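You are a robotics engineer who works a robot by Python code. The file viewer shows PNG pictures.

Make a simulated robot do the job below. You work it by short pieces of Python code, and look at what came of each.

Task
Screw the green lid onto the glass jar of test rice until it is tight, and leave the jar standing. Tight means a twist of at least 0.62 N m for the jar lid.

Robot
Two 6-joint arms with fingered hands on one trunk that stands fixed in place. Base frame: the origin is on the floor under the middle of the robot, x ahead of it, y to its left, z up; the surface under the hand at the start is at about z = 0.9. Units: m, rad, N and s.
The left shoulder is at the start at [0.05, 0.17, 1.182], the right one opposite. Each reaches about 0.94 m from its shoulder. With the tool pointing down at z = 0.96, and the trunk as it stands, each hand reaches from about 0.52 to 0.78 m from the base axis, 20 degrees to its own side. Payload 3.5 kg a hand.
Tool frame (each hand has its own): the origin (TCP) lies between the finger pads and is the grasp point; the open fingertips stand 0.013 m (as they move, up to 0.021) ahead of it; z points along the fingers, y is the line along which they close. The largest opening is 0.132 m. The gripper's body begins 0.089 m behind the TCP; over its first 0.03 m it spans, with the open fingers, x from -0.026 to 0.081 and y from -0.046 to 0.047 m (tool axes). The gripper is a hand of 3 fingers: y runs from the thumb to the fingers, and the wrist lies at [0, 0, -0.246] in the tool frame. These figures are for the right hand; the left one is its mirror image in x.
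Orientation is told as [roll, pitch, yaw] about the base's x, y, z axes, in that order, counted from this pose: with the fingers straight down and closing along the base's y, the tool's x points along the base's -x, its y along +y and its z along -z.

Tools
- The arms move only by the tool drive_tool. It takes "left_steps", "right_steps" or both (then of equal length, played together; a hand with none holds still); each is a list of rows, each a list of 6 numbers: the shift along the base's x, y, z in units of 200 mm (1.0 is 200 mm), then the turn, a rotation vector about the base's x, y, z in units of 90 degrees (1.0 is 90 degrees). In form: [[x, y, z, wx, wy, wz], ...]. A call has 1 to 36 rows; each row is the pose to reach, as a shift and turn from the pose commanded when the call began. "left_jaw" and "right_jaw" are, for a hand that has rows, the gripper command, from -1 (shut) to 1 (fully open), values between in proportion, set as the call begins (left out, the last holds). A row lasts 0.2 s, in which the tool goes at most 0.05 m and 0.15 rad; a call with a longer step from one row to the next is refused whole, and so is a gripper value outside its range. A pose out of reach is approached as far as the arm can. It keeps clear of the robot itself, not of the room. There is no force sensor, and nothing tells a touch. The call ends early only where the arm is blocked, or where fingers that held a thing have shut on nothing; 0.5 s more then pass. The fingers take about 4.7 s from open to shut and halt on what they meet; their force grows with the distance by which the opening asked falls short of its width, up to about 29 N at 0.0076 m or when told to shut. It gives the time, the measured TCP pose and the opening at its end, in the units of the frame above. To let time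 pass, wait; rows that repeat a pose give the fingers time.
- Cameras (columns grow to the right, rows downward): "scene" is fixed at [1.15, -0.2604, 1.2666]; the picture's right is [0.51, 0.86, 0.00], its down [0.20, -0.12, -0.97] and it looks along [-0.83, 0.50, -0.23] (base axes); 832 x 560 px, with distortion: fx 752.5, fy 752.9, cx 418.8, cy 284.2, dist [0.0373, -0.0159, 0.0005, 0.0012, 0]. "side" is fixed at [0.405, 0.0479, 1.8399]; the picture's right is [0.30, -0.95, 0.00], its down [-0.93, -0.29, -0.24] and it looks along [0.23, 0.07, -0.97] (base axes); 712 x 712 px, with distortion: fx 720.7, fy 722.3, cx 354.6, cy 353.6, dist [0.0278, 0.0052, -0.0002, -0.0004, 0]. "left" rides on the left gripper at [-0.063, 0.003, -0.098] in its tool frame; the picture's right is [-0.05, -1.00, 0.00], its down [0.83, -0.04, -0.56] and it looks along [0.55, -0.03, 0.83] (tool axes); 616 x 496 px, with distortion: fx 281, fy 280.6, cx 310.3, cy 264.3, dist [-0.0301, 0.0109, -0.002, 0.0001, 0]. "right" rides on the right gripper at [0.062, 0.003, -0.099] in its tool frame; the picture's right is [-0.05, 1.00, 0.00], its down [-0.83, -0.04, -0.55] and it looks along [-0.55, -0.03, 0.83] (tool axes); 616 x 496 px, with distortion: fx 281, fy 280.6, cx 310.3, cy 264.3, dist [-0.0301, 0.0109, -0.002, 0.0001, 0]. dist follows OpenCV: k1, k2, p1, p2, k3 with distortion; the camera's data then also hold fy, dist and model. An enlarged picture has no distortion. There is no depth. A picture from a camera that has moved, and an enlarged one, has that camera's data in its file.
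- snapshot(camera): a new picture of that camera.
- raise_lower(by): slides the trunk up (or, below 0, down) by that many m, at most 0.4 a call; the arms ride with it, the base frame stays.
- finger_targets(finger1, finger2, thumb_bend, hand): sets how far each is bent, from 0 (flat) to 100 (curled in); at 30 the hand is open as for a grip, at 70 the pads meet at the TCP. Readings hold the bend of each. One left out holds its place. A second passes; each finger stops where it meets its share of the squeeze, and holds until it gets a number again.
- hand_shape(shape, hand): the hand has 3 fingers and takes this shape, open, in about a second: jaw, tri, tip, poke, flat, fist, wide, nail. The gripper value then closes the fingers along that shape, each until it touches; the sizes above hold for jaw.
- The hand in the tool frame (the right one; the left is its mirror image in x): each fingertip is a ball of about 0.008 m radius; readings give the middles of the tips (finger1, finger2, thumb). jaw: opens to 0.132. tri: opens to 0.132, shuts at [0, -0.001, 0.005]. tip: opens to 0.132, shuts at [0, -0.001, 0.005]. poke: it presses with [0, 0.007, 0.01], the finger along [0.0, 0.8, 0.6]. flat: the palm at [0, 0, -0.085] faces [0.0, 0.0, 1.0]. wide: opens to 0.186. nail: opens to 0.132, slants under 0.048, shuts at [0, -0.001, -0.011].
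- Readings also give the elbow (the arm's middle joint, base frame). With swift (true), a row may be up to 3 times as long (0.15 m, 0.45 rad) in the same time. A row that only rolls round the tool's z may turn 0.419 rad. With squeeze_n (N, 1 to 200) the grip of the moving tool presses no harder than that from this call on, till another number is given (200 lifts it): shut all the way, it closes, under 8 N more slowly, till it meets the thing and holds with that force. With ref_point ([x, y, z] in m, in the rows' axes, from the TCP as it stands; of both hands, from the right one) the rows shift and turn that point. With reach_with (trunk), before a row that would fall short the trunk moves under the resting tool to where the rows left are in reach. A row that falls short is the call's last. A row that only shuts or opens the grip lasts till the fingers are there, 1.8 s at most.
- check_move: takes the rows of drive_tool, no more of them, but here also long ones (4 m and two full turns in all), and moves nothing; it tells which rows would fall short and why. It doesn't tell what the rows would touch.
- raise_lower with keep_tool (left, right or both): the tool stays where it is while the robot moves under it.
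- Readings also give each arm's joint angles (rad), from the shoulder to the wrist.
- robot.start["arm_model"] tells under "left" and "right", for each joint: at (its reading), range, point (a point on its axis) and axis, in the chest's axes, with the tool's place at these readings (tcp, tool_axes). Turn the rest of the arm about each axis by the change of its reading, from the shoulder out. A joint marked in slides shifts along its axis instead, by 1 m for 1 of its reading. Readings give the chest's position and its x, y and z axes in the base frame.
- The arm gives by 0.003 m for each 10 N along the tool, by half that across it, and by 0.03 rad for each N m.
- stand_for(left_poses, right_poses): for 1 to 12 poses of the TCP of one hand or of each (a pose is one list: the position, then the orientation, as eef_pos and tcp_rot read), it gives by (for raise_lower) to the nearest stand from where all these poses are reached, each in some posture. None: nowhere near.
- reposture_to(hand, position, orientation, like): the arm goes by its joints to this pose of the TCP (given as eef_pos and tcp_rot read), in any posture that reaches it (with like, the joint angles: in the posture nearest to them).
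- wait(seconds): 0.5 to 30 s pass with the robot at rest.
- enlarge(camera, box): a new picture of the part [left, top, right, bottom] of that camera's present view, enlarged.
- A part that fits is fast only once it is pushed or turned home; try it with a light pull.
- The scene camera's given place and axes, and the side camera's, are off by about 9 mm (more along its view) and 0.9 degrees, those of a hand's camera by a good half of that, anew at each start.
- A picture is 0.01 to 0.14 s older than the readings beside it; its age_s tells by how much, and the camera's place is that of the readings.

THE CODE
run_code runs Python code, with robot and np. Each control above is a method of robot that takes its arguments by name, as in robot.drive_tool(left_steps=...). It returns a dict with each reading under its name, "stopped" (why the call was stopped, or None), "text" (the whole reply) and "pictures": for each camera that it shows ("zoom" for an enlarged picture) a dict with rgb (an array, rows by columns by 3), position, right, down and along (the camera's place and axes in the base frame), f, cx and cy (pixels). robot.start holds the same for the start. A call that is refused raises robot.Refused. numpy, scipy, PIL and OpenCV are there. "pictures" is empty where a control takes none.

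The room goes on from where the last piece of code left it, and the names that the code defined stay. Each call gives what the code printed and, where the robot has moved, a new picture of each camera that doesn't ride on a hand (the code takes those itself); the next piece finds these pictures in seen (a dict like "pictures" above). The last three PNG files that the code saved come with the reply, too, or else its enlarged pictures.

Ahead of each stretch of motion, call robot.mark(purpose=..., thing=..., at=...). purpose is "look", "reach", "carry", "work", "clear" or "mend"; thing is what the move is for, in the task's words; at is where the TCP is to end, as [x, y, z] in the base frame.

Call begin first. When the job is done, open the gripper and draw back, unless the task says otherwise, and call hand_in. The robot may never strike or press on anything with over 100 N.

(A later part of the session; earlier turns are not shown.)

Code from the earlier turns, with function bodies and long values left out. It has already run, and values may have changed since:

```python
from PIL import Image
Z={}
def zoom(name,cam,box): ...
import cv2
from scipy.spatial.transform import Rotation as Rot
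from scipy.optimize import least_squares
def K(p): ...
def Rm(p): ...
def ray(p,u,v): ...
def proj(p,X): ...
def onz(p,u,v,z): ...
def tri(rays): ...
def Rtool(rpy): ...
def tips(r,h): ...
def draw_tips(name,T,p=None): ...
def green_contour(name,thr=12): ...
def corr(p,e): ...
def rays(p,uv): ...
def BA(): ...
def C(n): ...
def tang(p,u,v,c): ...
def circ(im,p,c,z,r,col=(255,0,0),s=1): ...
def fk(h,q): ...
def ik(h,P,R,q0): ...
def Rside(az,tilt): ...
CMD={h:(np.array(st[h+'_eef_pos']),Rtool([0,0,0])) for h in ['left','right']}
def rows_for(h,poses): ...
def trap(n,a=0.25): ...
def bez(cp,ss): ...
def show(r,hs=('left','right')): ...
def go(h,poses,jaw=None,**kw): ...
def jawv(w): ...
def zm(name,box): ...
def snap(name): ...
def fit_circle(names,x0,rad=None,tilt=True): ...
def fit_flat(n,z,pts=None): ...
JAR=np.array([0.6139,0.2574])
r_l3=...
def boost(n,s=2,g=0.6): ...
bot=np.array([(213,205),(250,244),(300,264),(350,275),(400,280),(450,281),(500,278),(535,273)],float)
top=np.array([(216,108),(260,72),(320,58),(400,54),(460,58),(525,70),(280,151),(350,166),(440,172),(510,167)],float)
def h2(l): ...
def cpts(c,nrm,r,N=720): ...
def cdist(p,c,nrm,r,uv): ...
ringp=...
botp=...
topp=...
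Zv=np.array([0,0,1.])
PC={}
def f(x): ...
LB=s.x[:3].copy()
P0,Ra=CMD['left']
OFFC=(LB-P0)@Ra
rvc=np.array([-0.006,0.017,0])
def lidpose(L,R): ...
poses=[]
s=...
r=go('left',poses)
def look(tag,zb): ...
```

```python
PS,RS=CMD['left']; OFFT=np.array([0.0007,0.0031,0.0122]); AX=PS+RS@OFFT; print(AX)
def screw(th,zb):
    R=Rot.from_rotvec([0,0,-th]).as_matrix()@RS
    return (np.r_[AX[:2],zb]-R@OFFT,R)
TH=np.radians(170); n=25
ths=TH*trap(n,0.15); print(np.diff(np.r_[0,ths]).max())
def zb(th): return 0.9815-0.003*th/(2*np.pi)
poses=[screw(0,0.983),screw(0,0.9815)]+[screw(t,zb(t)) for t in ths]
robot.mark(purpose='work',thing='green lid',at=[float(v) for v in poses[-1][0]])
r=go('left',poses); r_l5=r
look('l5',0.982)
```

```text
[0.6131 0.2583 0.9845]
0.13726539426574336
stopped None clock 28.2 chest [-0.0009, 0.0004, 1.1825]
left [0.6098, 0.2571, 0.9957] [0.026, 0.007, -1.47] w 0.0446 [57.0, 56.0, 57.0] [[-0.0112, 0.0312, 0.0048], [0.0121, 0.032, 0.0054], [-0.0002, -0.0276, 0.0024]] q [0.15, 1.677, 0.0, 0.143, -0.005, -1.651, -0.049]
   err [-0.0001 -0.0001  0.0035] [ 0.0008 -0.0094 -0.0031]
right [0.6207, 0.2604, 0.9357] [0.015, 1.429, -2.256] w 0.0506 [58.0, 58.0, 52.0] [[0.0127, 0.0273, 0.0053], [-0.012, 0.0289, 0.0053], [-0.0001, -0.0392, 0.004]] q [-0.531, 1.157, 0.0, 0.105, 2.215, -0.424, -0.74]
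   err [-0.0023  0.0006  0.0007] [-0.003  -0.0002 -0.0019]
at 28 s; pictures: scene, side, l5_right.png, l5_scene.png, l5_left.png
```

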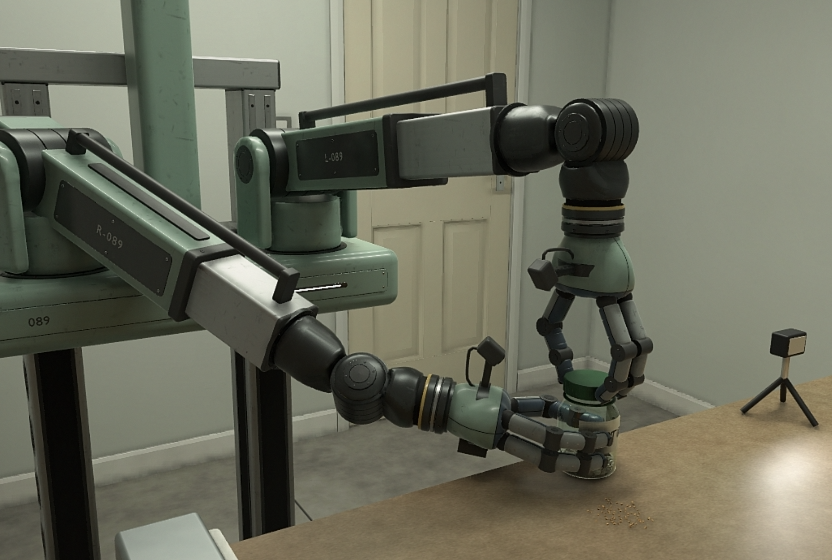

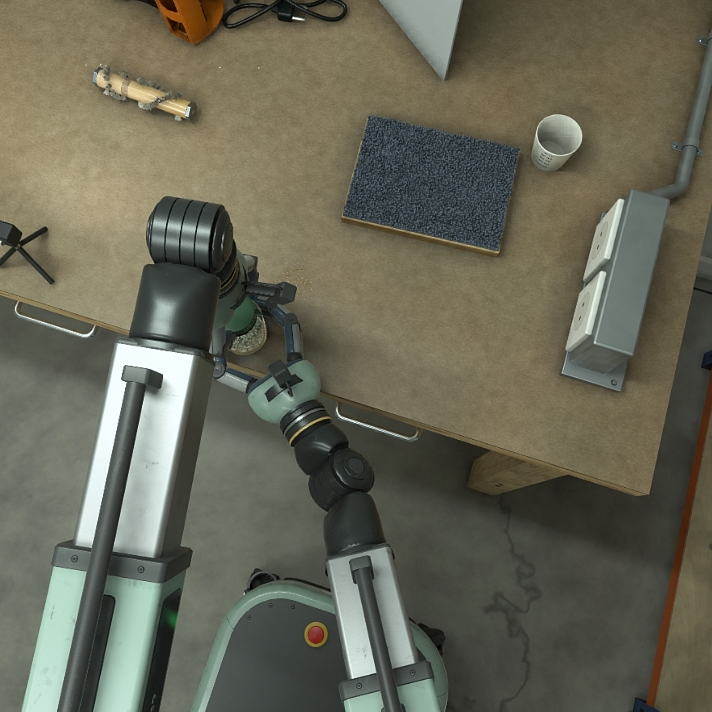

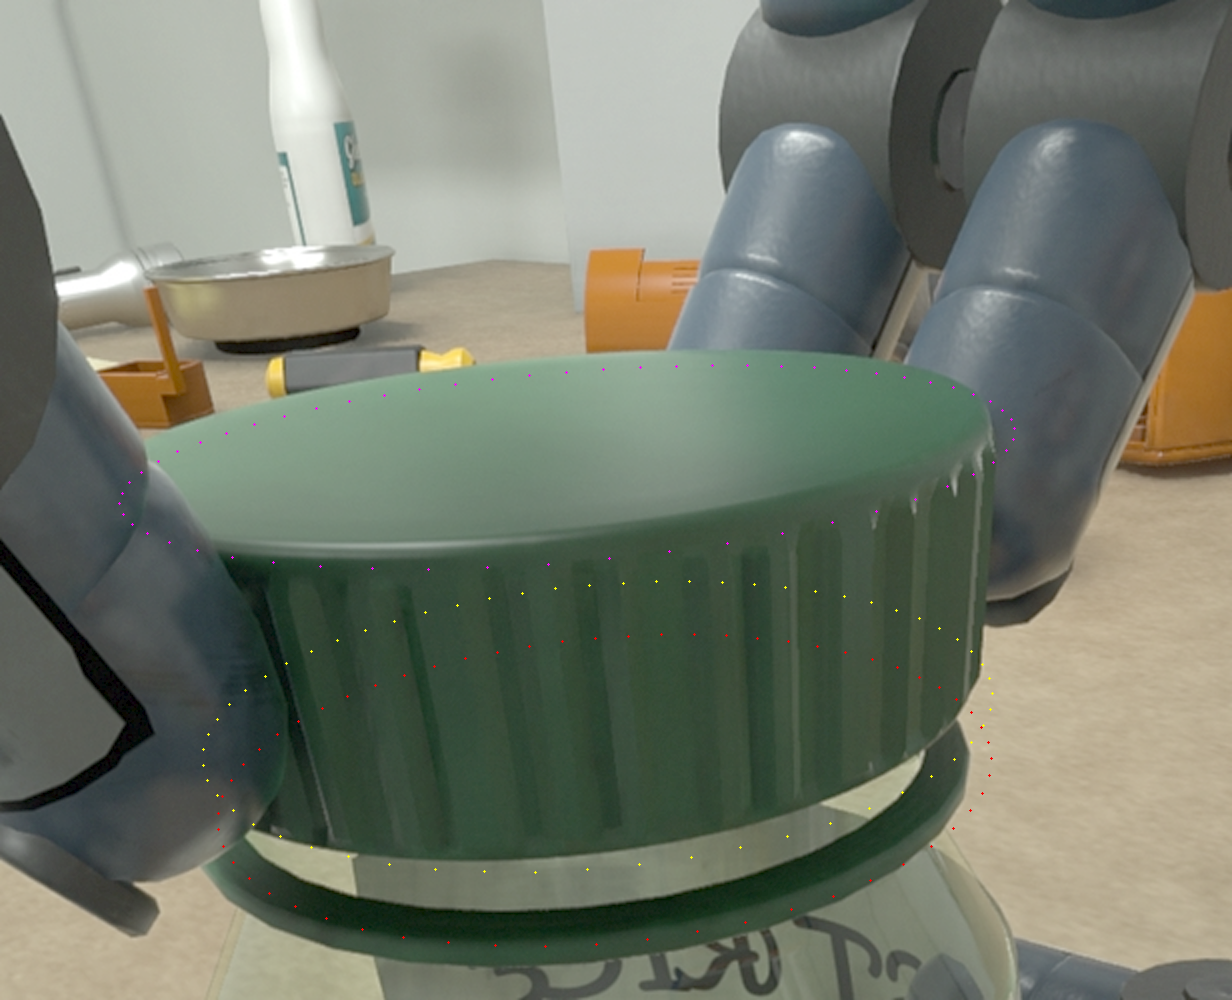

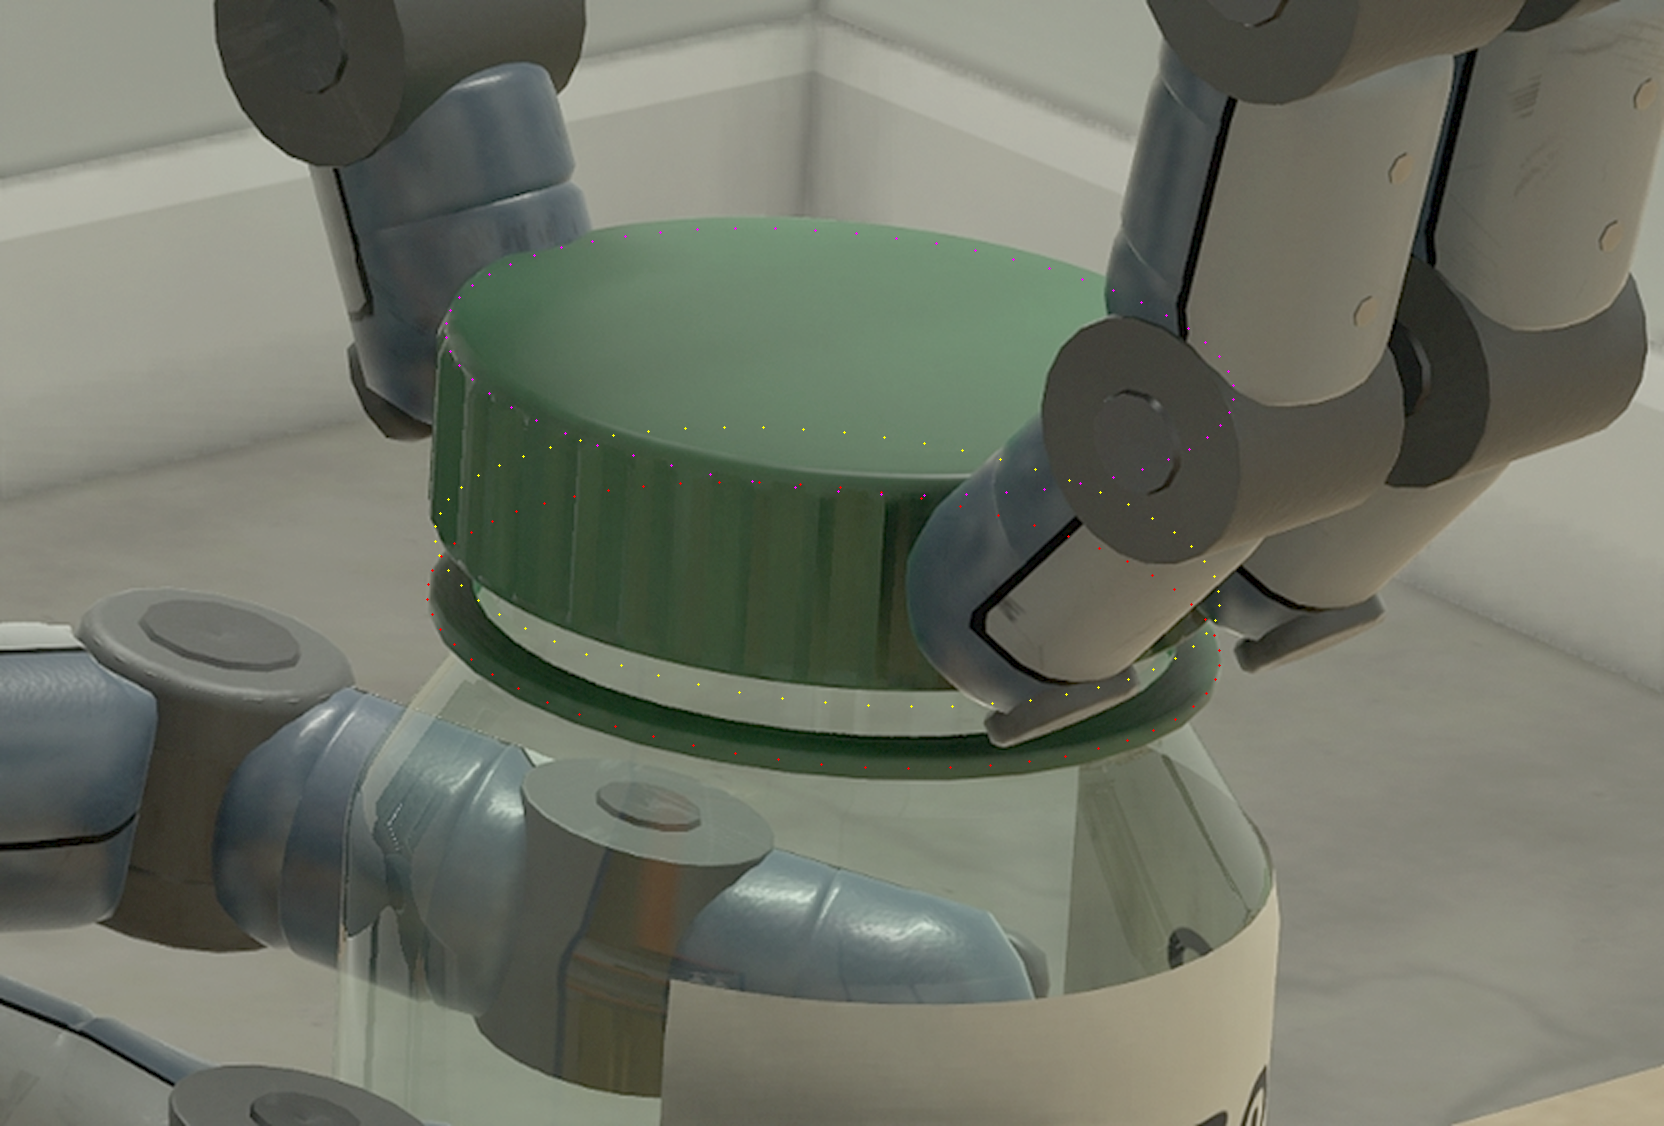

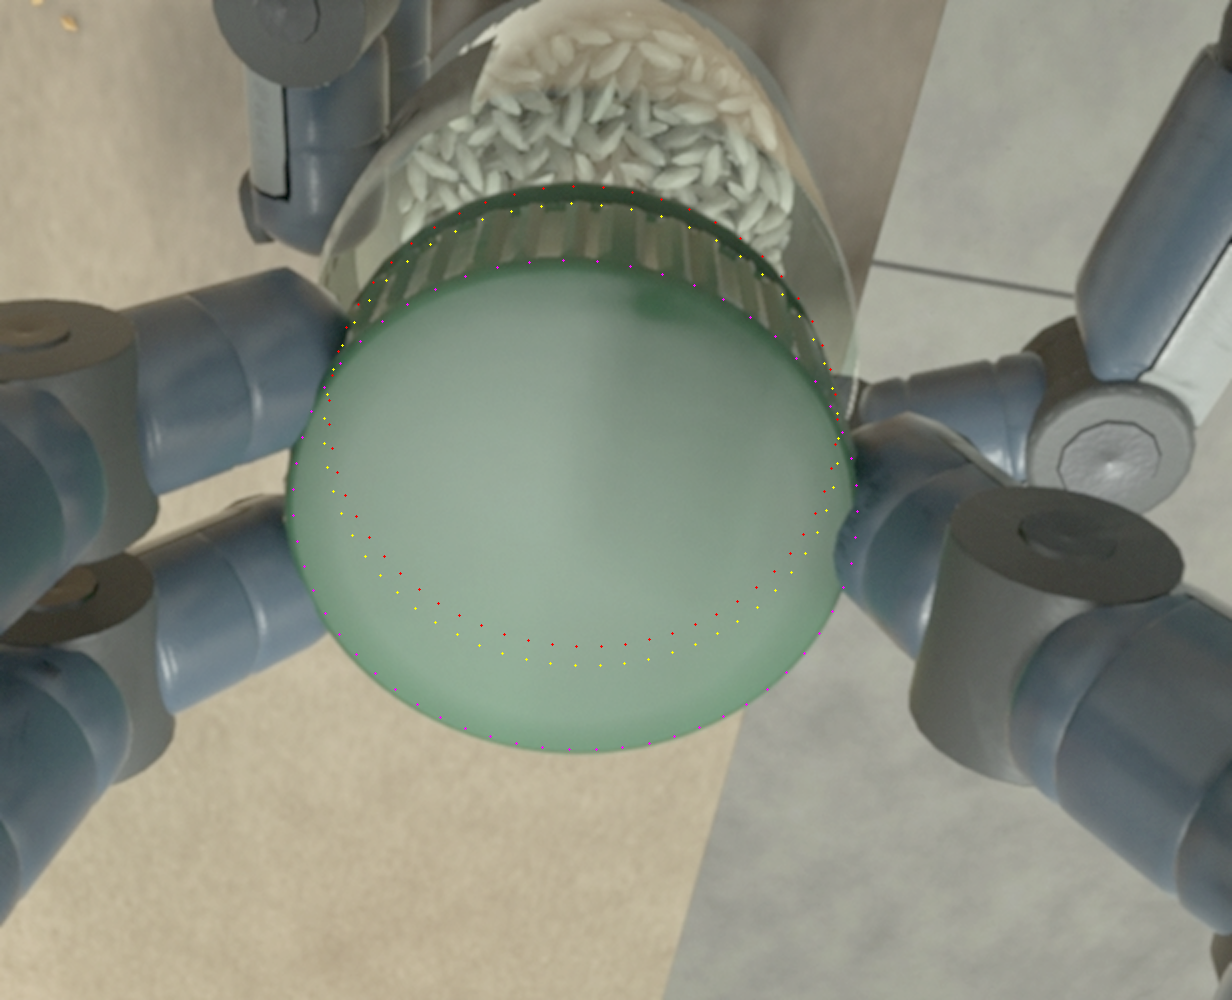

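```python
def turn(a,b,n,zf=zb,acc=0.2):
    ths=np.radians(a+(b-a)*trap(n,acc)); print('max step',np.diff(np.r_[np.radians(a),ths]).max())
    poses=[screw(t,zf(t)) for t in ths]
    robot.mark(purpose='work',thing='green lid',at=[float(v) for v in poses[-1][0]])
    return go('left',poses)
r=turn(170,270,16); r_l6=r
look('l6',0.982)
```

```text
max step 0.1331100935191305
stopped None clock 31.9 chest [-0.0008, 0.0007, 1.1825]
left [0.6117, 0.2611, 0.9937] [0.024, 0.01, 3.096] w 0.0448 [56.0, 56.0, 57.0] [[-0.0112, 0.0312, 0.0048], [0.0121, 0.032, 0.0054], [-0.0002, -0.0276, 0.0024]] q [0.171, 1.674, 0.0, 0.152, 0.024, -1.67, -1.785]
   err [-0.0009 -0.0006  0.0023] [-0.0076 -0.0024  0.0251]
right [0.6223, 0.2593, 0.9372] [-0.012, 1.425, -2.303] w 0.0525 [59.0, 59.0, 51.0] [[0.0121, 0.0272, 0.0046], [-0.0118, 0.0267, 0.0039], [0.0002, -0.0415, 0.0038]] q [-0.539, 1.157, 0.0, 0.103, 2.26, -0.4, -0.773]
   err [-0.0007 -0.0005  0.0022] [-0.0035  0.0053 -0.0222]
at 32 s; pictures: scene, side, l6_right.png, l6_scene.png, l6_left.png
```

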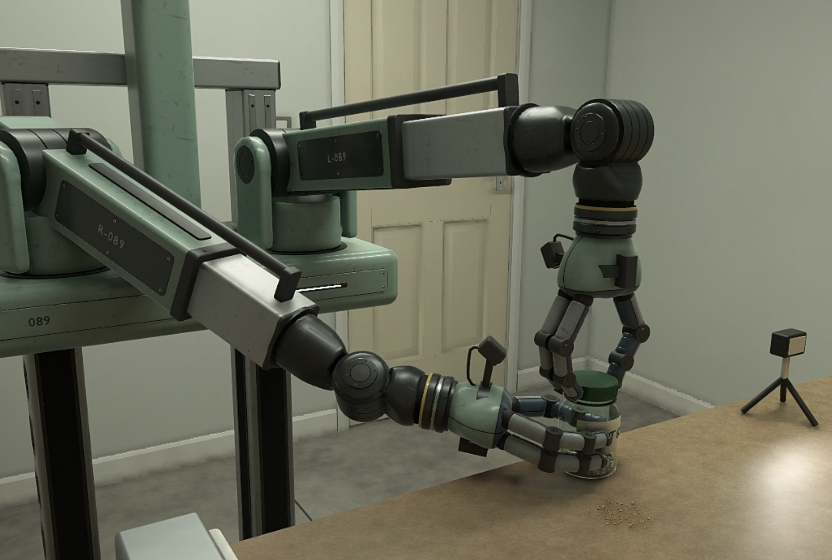

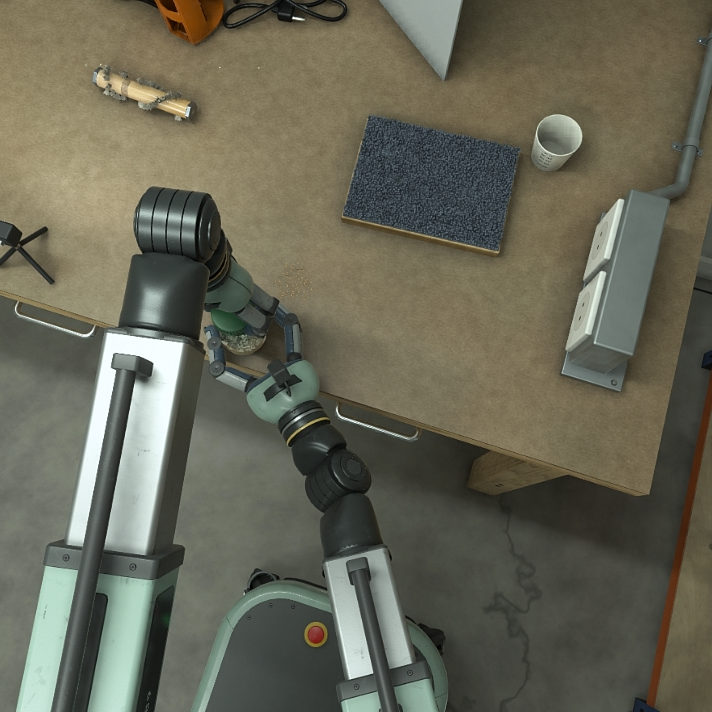

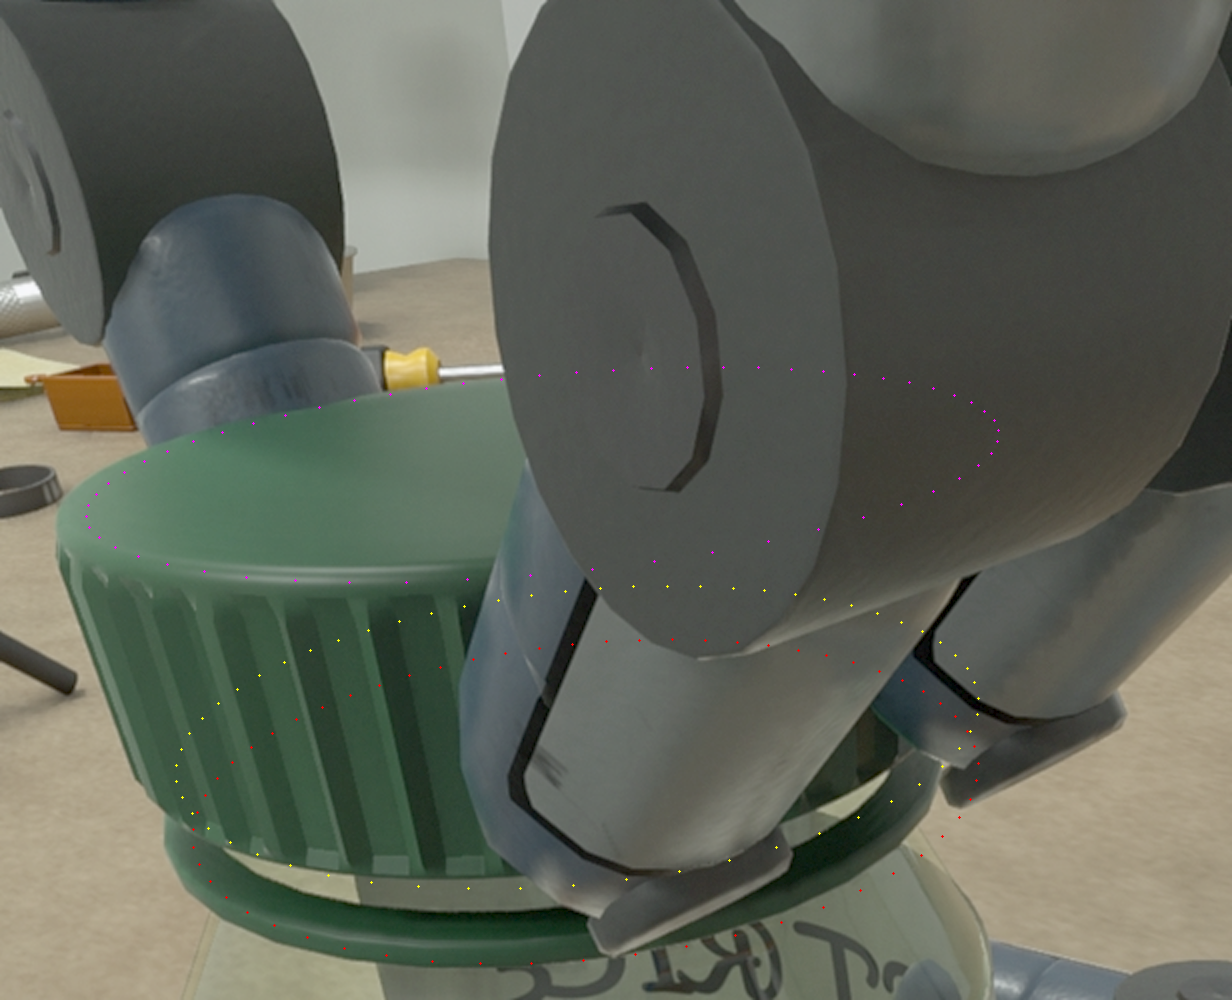

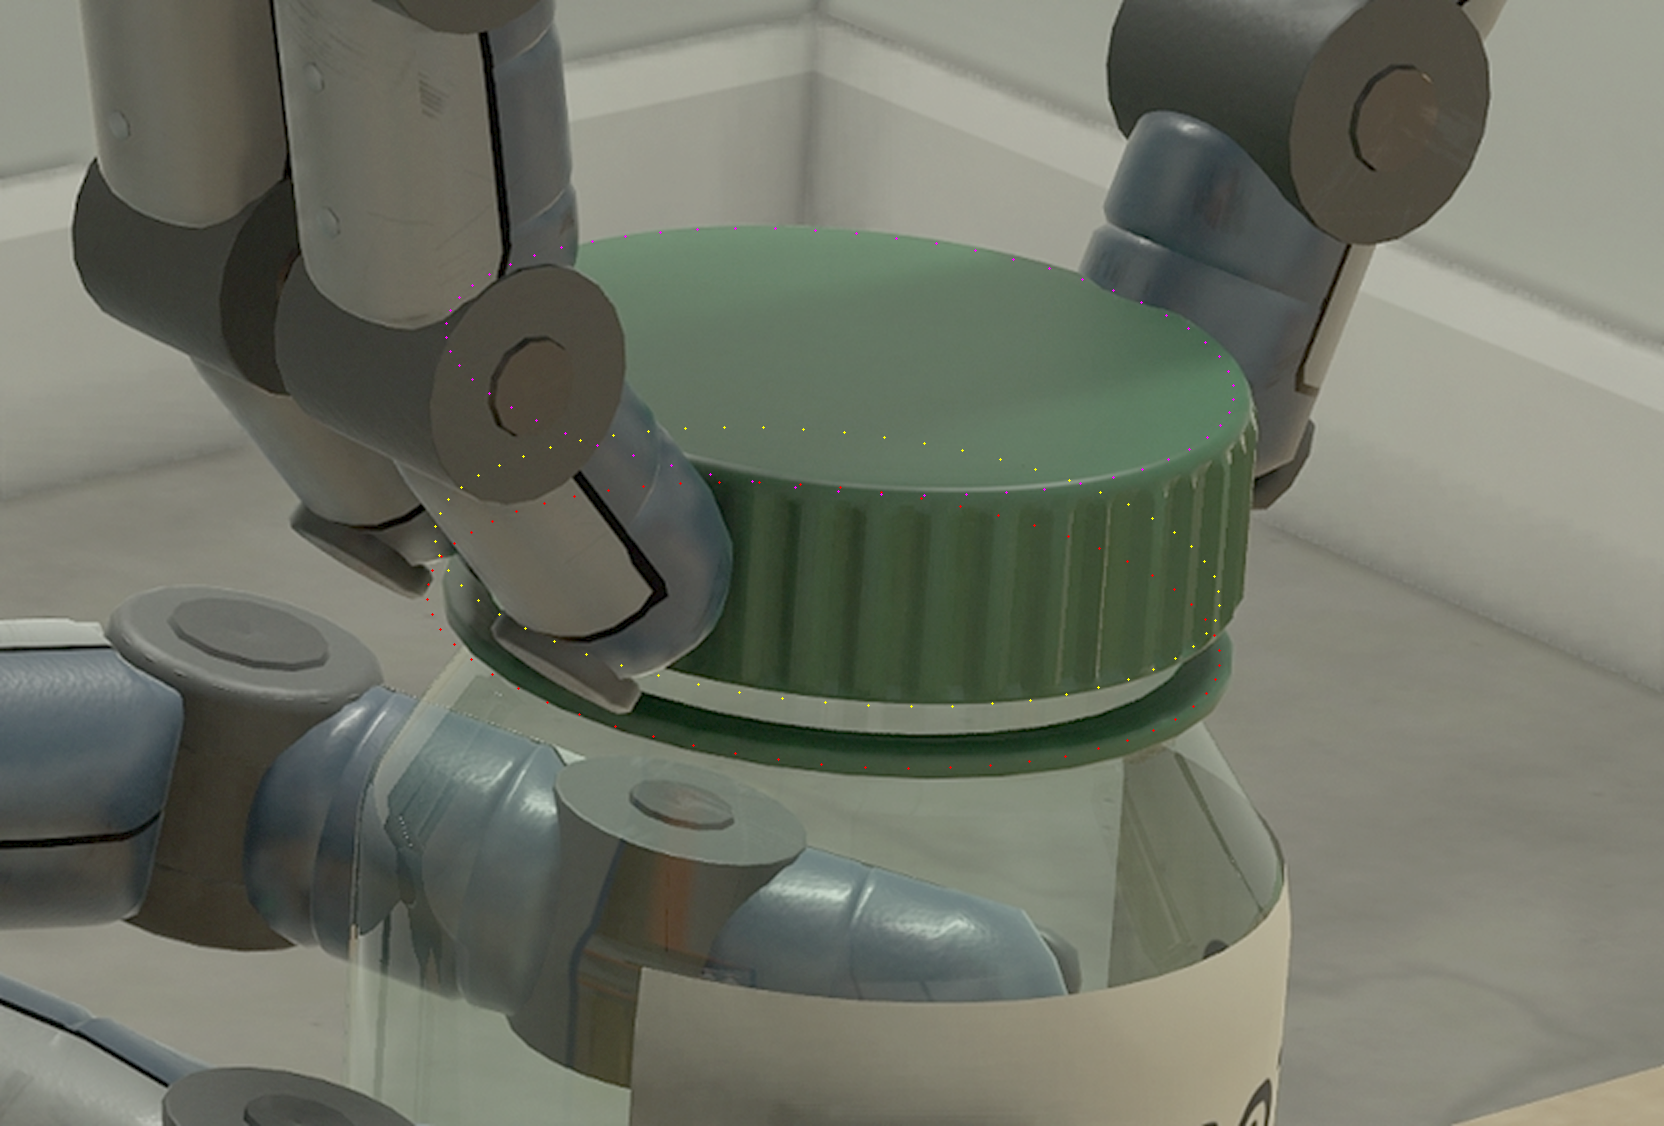

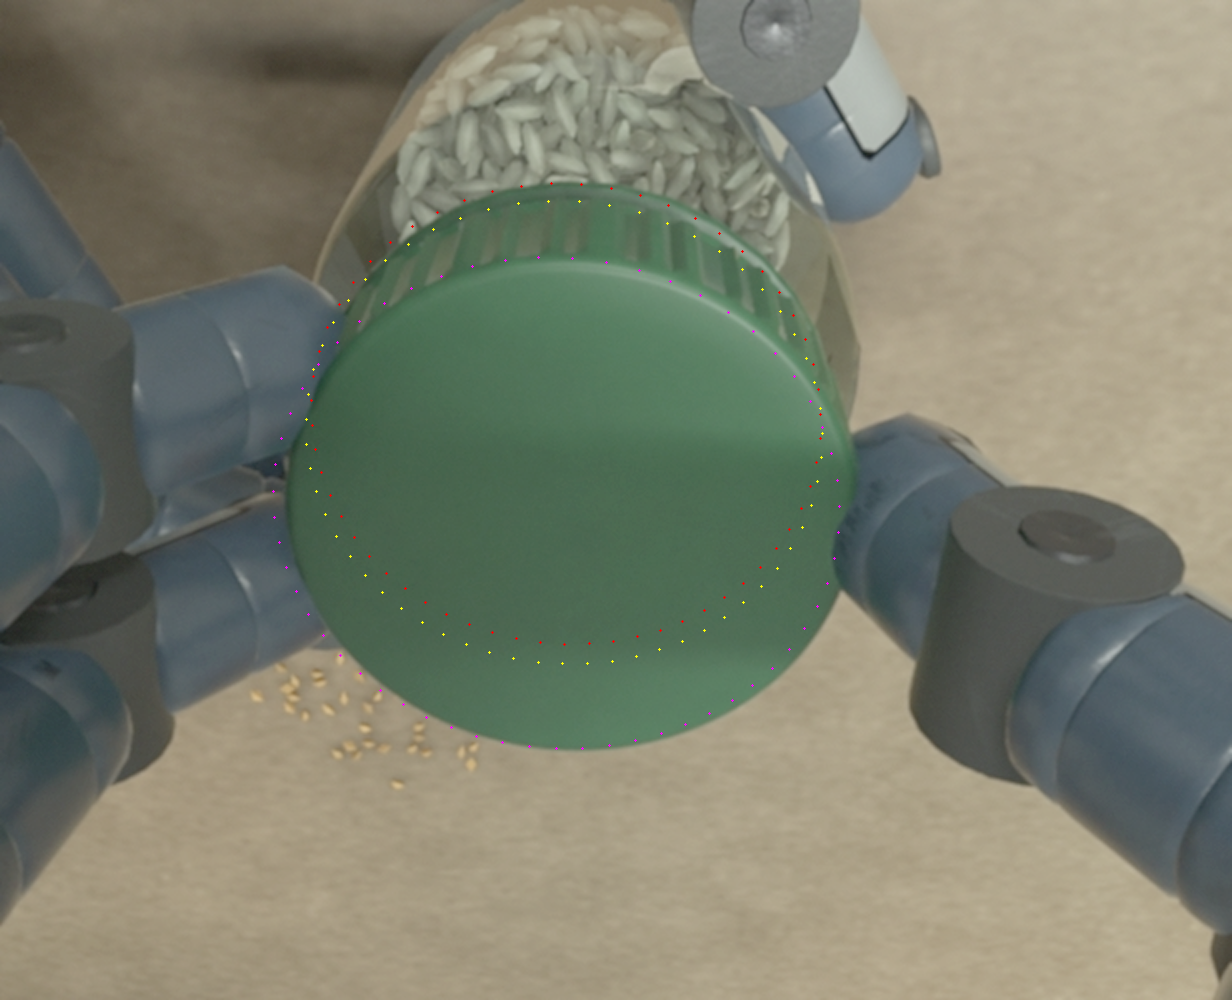

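```python
r=turn(270,280,4,zf=lambda t:zb(np.radians(270))); r_l7=r
look('l7',0.982)
```

```text
max step 0.05324403740765238
stopped None clock 33.4 chest [-0.0007, 0.0008, 1.1825]
left [0.6115, 0.2607, 0.9935] [0.02, 0.01, 2.928] w 0.0449 [56.0, 56.0, 57.0] [[-0.0112, 0.0312, 0.0048], [0.0121, 0.032, 0.0054], [-0.0002, -0.0276, 0.0024]] q [0.169, 1.674, 0.0, 0.152, 0.021, -1.672, -1.951]
   err [-0.0017 -0.001   0.0021] [-0.004  -0.002   0.0316]
right [0.6232, 0.2596, 0.9369] [-0.017, 1.425, -2.316] w 0.0528 [59.0, 59.0, 51.0] [[0.0121, 0.0272, 0.0046], [-0.0117, 0.0275, 0.0031], [-0.0004, -0.0411, 0.005]] q [-0.541, 1.157, 0.0, 0.103, 2.272, -0.393, -0.784]
   err [ 0.0002 -0.0002  0.0019] [-0.003   0.0059 -0.0302]
at 33 s; pictures: scene, side, l7_right.png, l7_scene.png, l7_left.png
```

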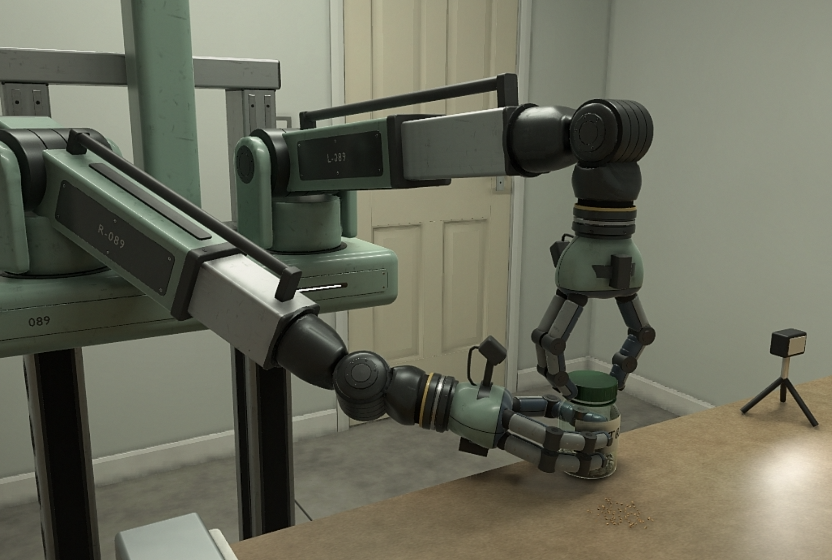

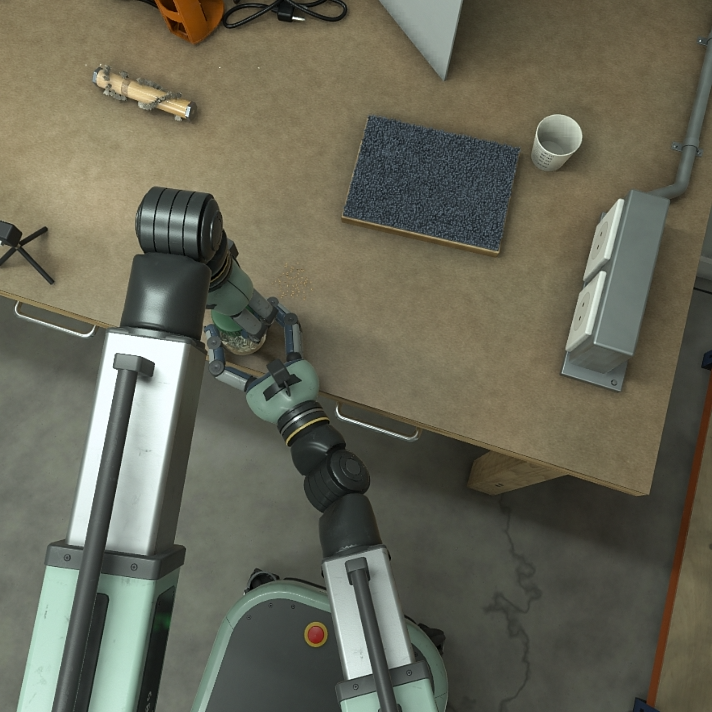

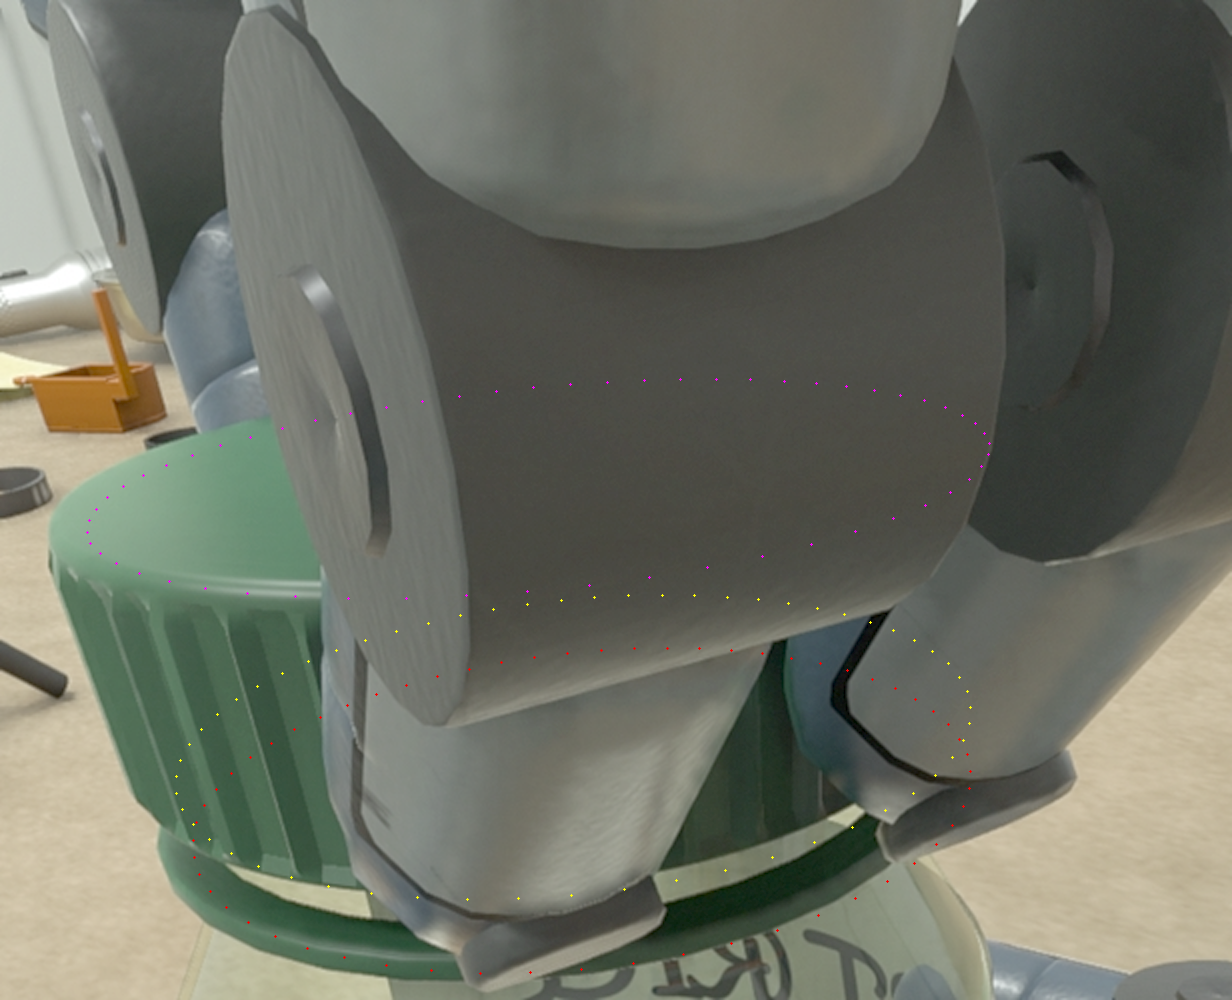

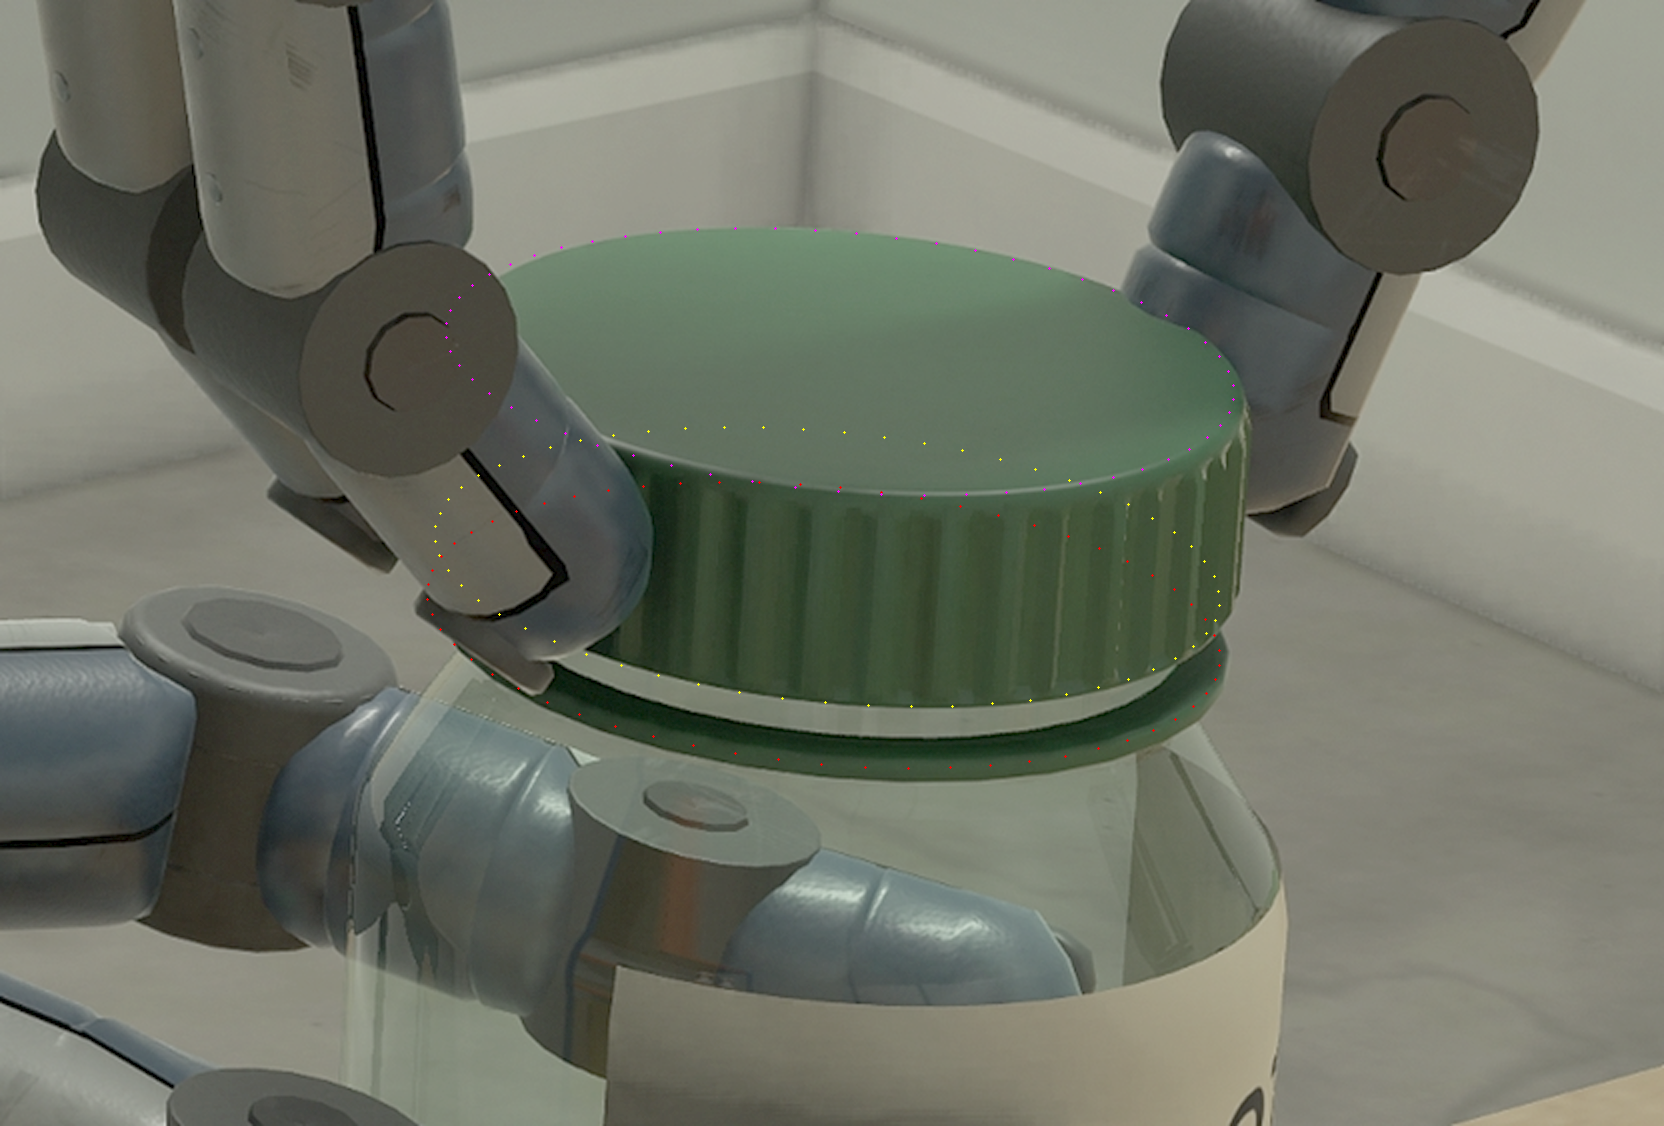

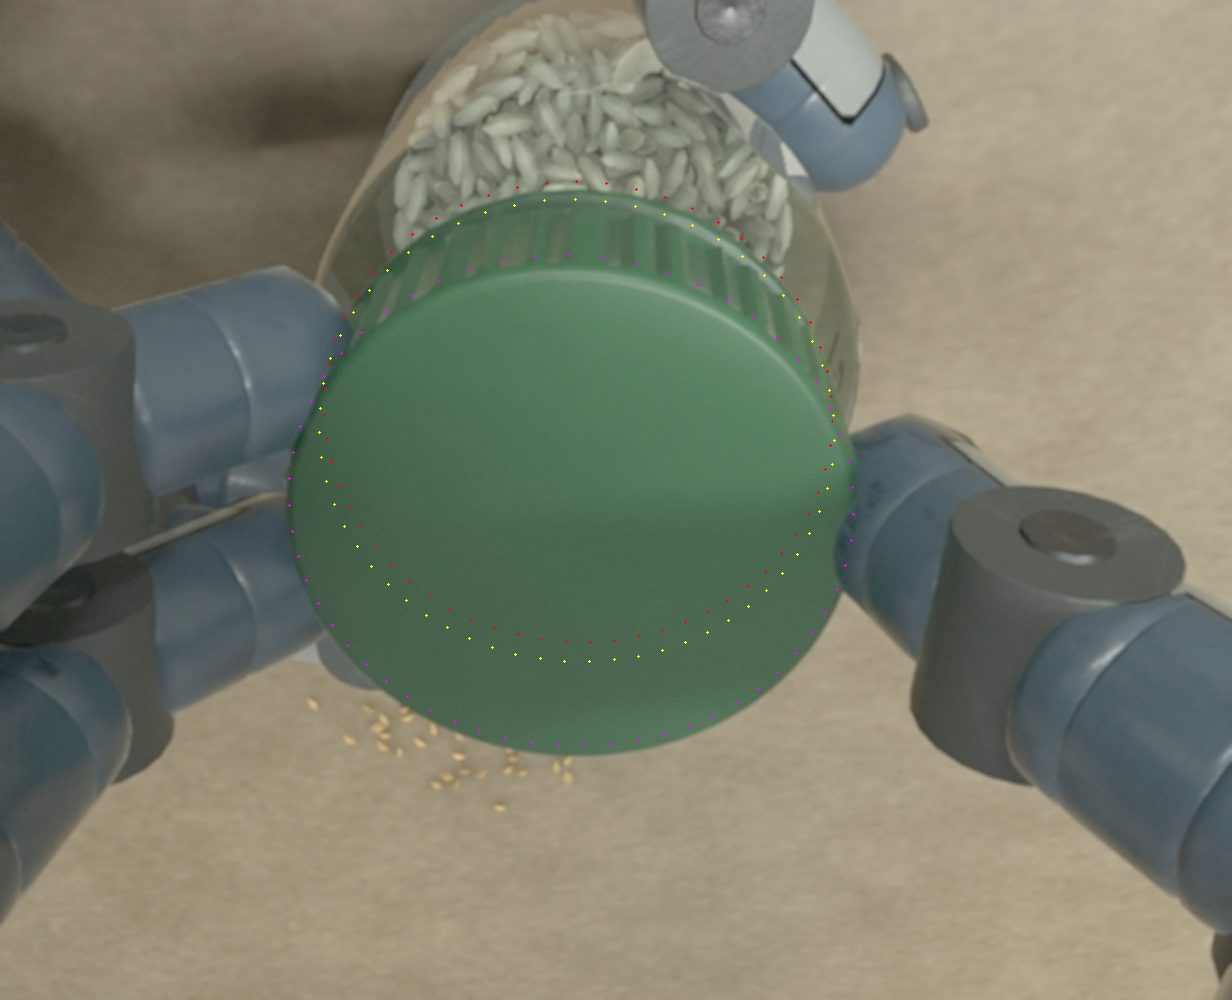

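```python
P0,Ra=CMD['left']; P1=P0+[0,0,0.002]; PE=P0+[0,0.04,0.12]
Ps=[P0+[0,0,0.0005*k] for k in range(1,5)]+list(bez([P1,P1+[0,0,0.08],PE],trap(8,0.4)))
robot.mark(purpose='clear',thing='green lid',at=[float(v) for v in PE])
r=go('left',[(P,Ra) for P in Ps],jawv(0.095))
snap('e1_right'); zm('e1_scene',[535,355,645,430]); zm('e1_side',[200,280,280,360])
im=boost('e1_scene'); circ(im,C('e1_scene'),JAR,0.982,0.026,(255,255,0),s=2); circ(im,C('e1_scene'),JAR,0.9967,0.026,(255,0,255),s=2); Image.fromarray(im).save('e1_scene.png')
```

```text
stopped None clock 37.3 chest [-0.0005, 0.0008, 1.1825]
left [0.6138, 0.3002, 1.1129] [0.02, 0.011, 2.899] w 0.0951 [41.0, 41.0, 41.0] [[-0.0127, 0.0543, 0.0053], [0.012, 0.0557, 0.0056], [-0.0001, -0.056, 0.0041]] q [0.237, 1.869, 0.0, 0.185, 0.023, -1.869, -2.046]
   err [ 0.0006 -0.0015  0.0015] [-0.0043 -0.0029  0.0026]
right [0.6204, 0.2596, 0.9363] [0.01, 1.429, -2.261] w 0.0509 [59.0, 58.0, 52.0] [[0.0121, 0.0272, 0.0046], [-0.0121, 0.0277, 0.0038], [-0.0008, -0.0398, 0.0036]] q [-0.529, 1.157, 0.0, 0.105, 2.206, -0.426, -0.733]
   err [-0.0026 -0.0002  0.0013] [-0.0026  0.0003 -0.002 ]
at 37 s; pictures: scene, side, e1_right.png, e1_side.png, e1_scene.png
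```

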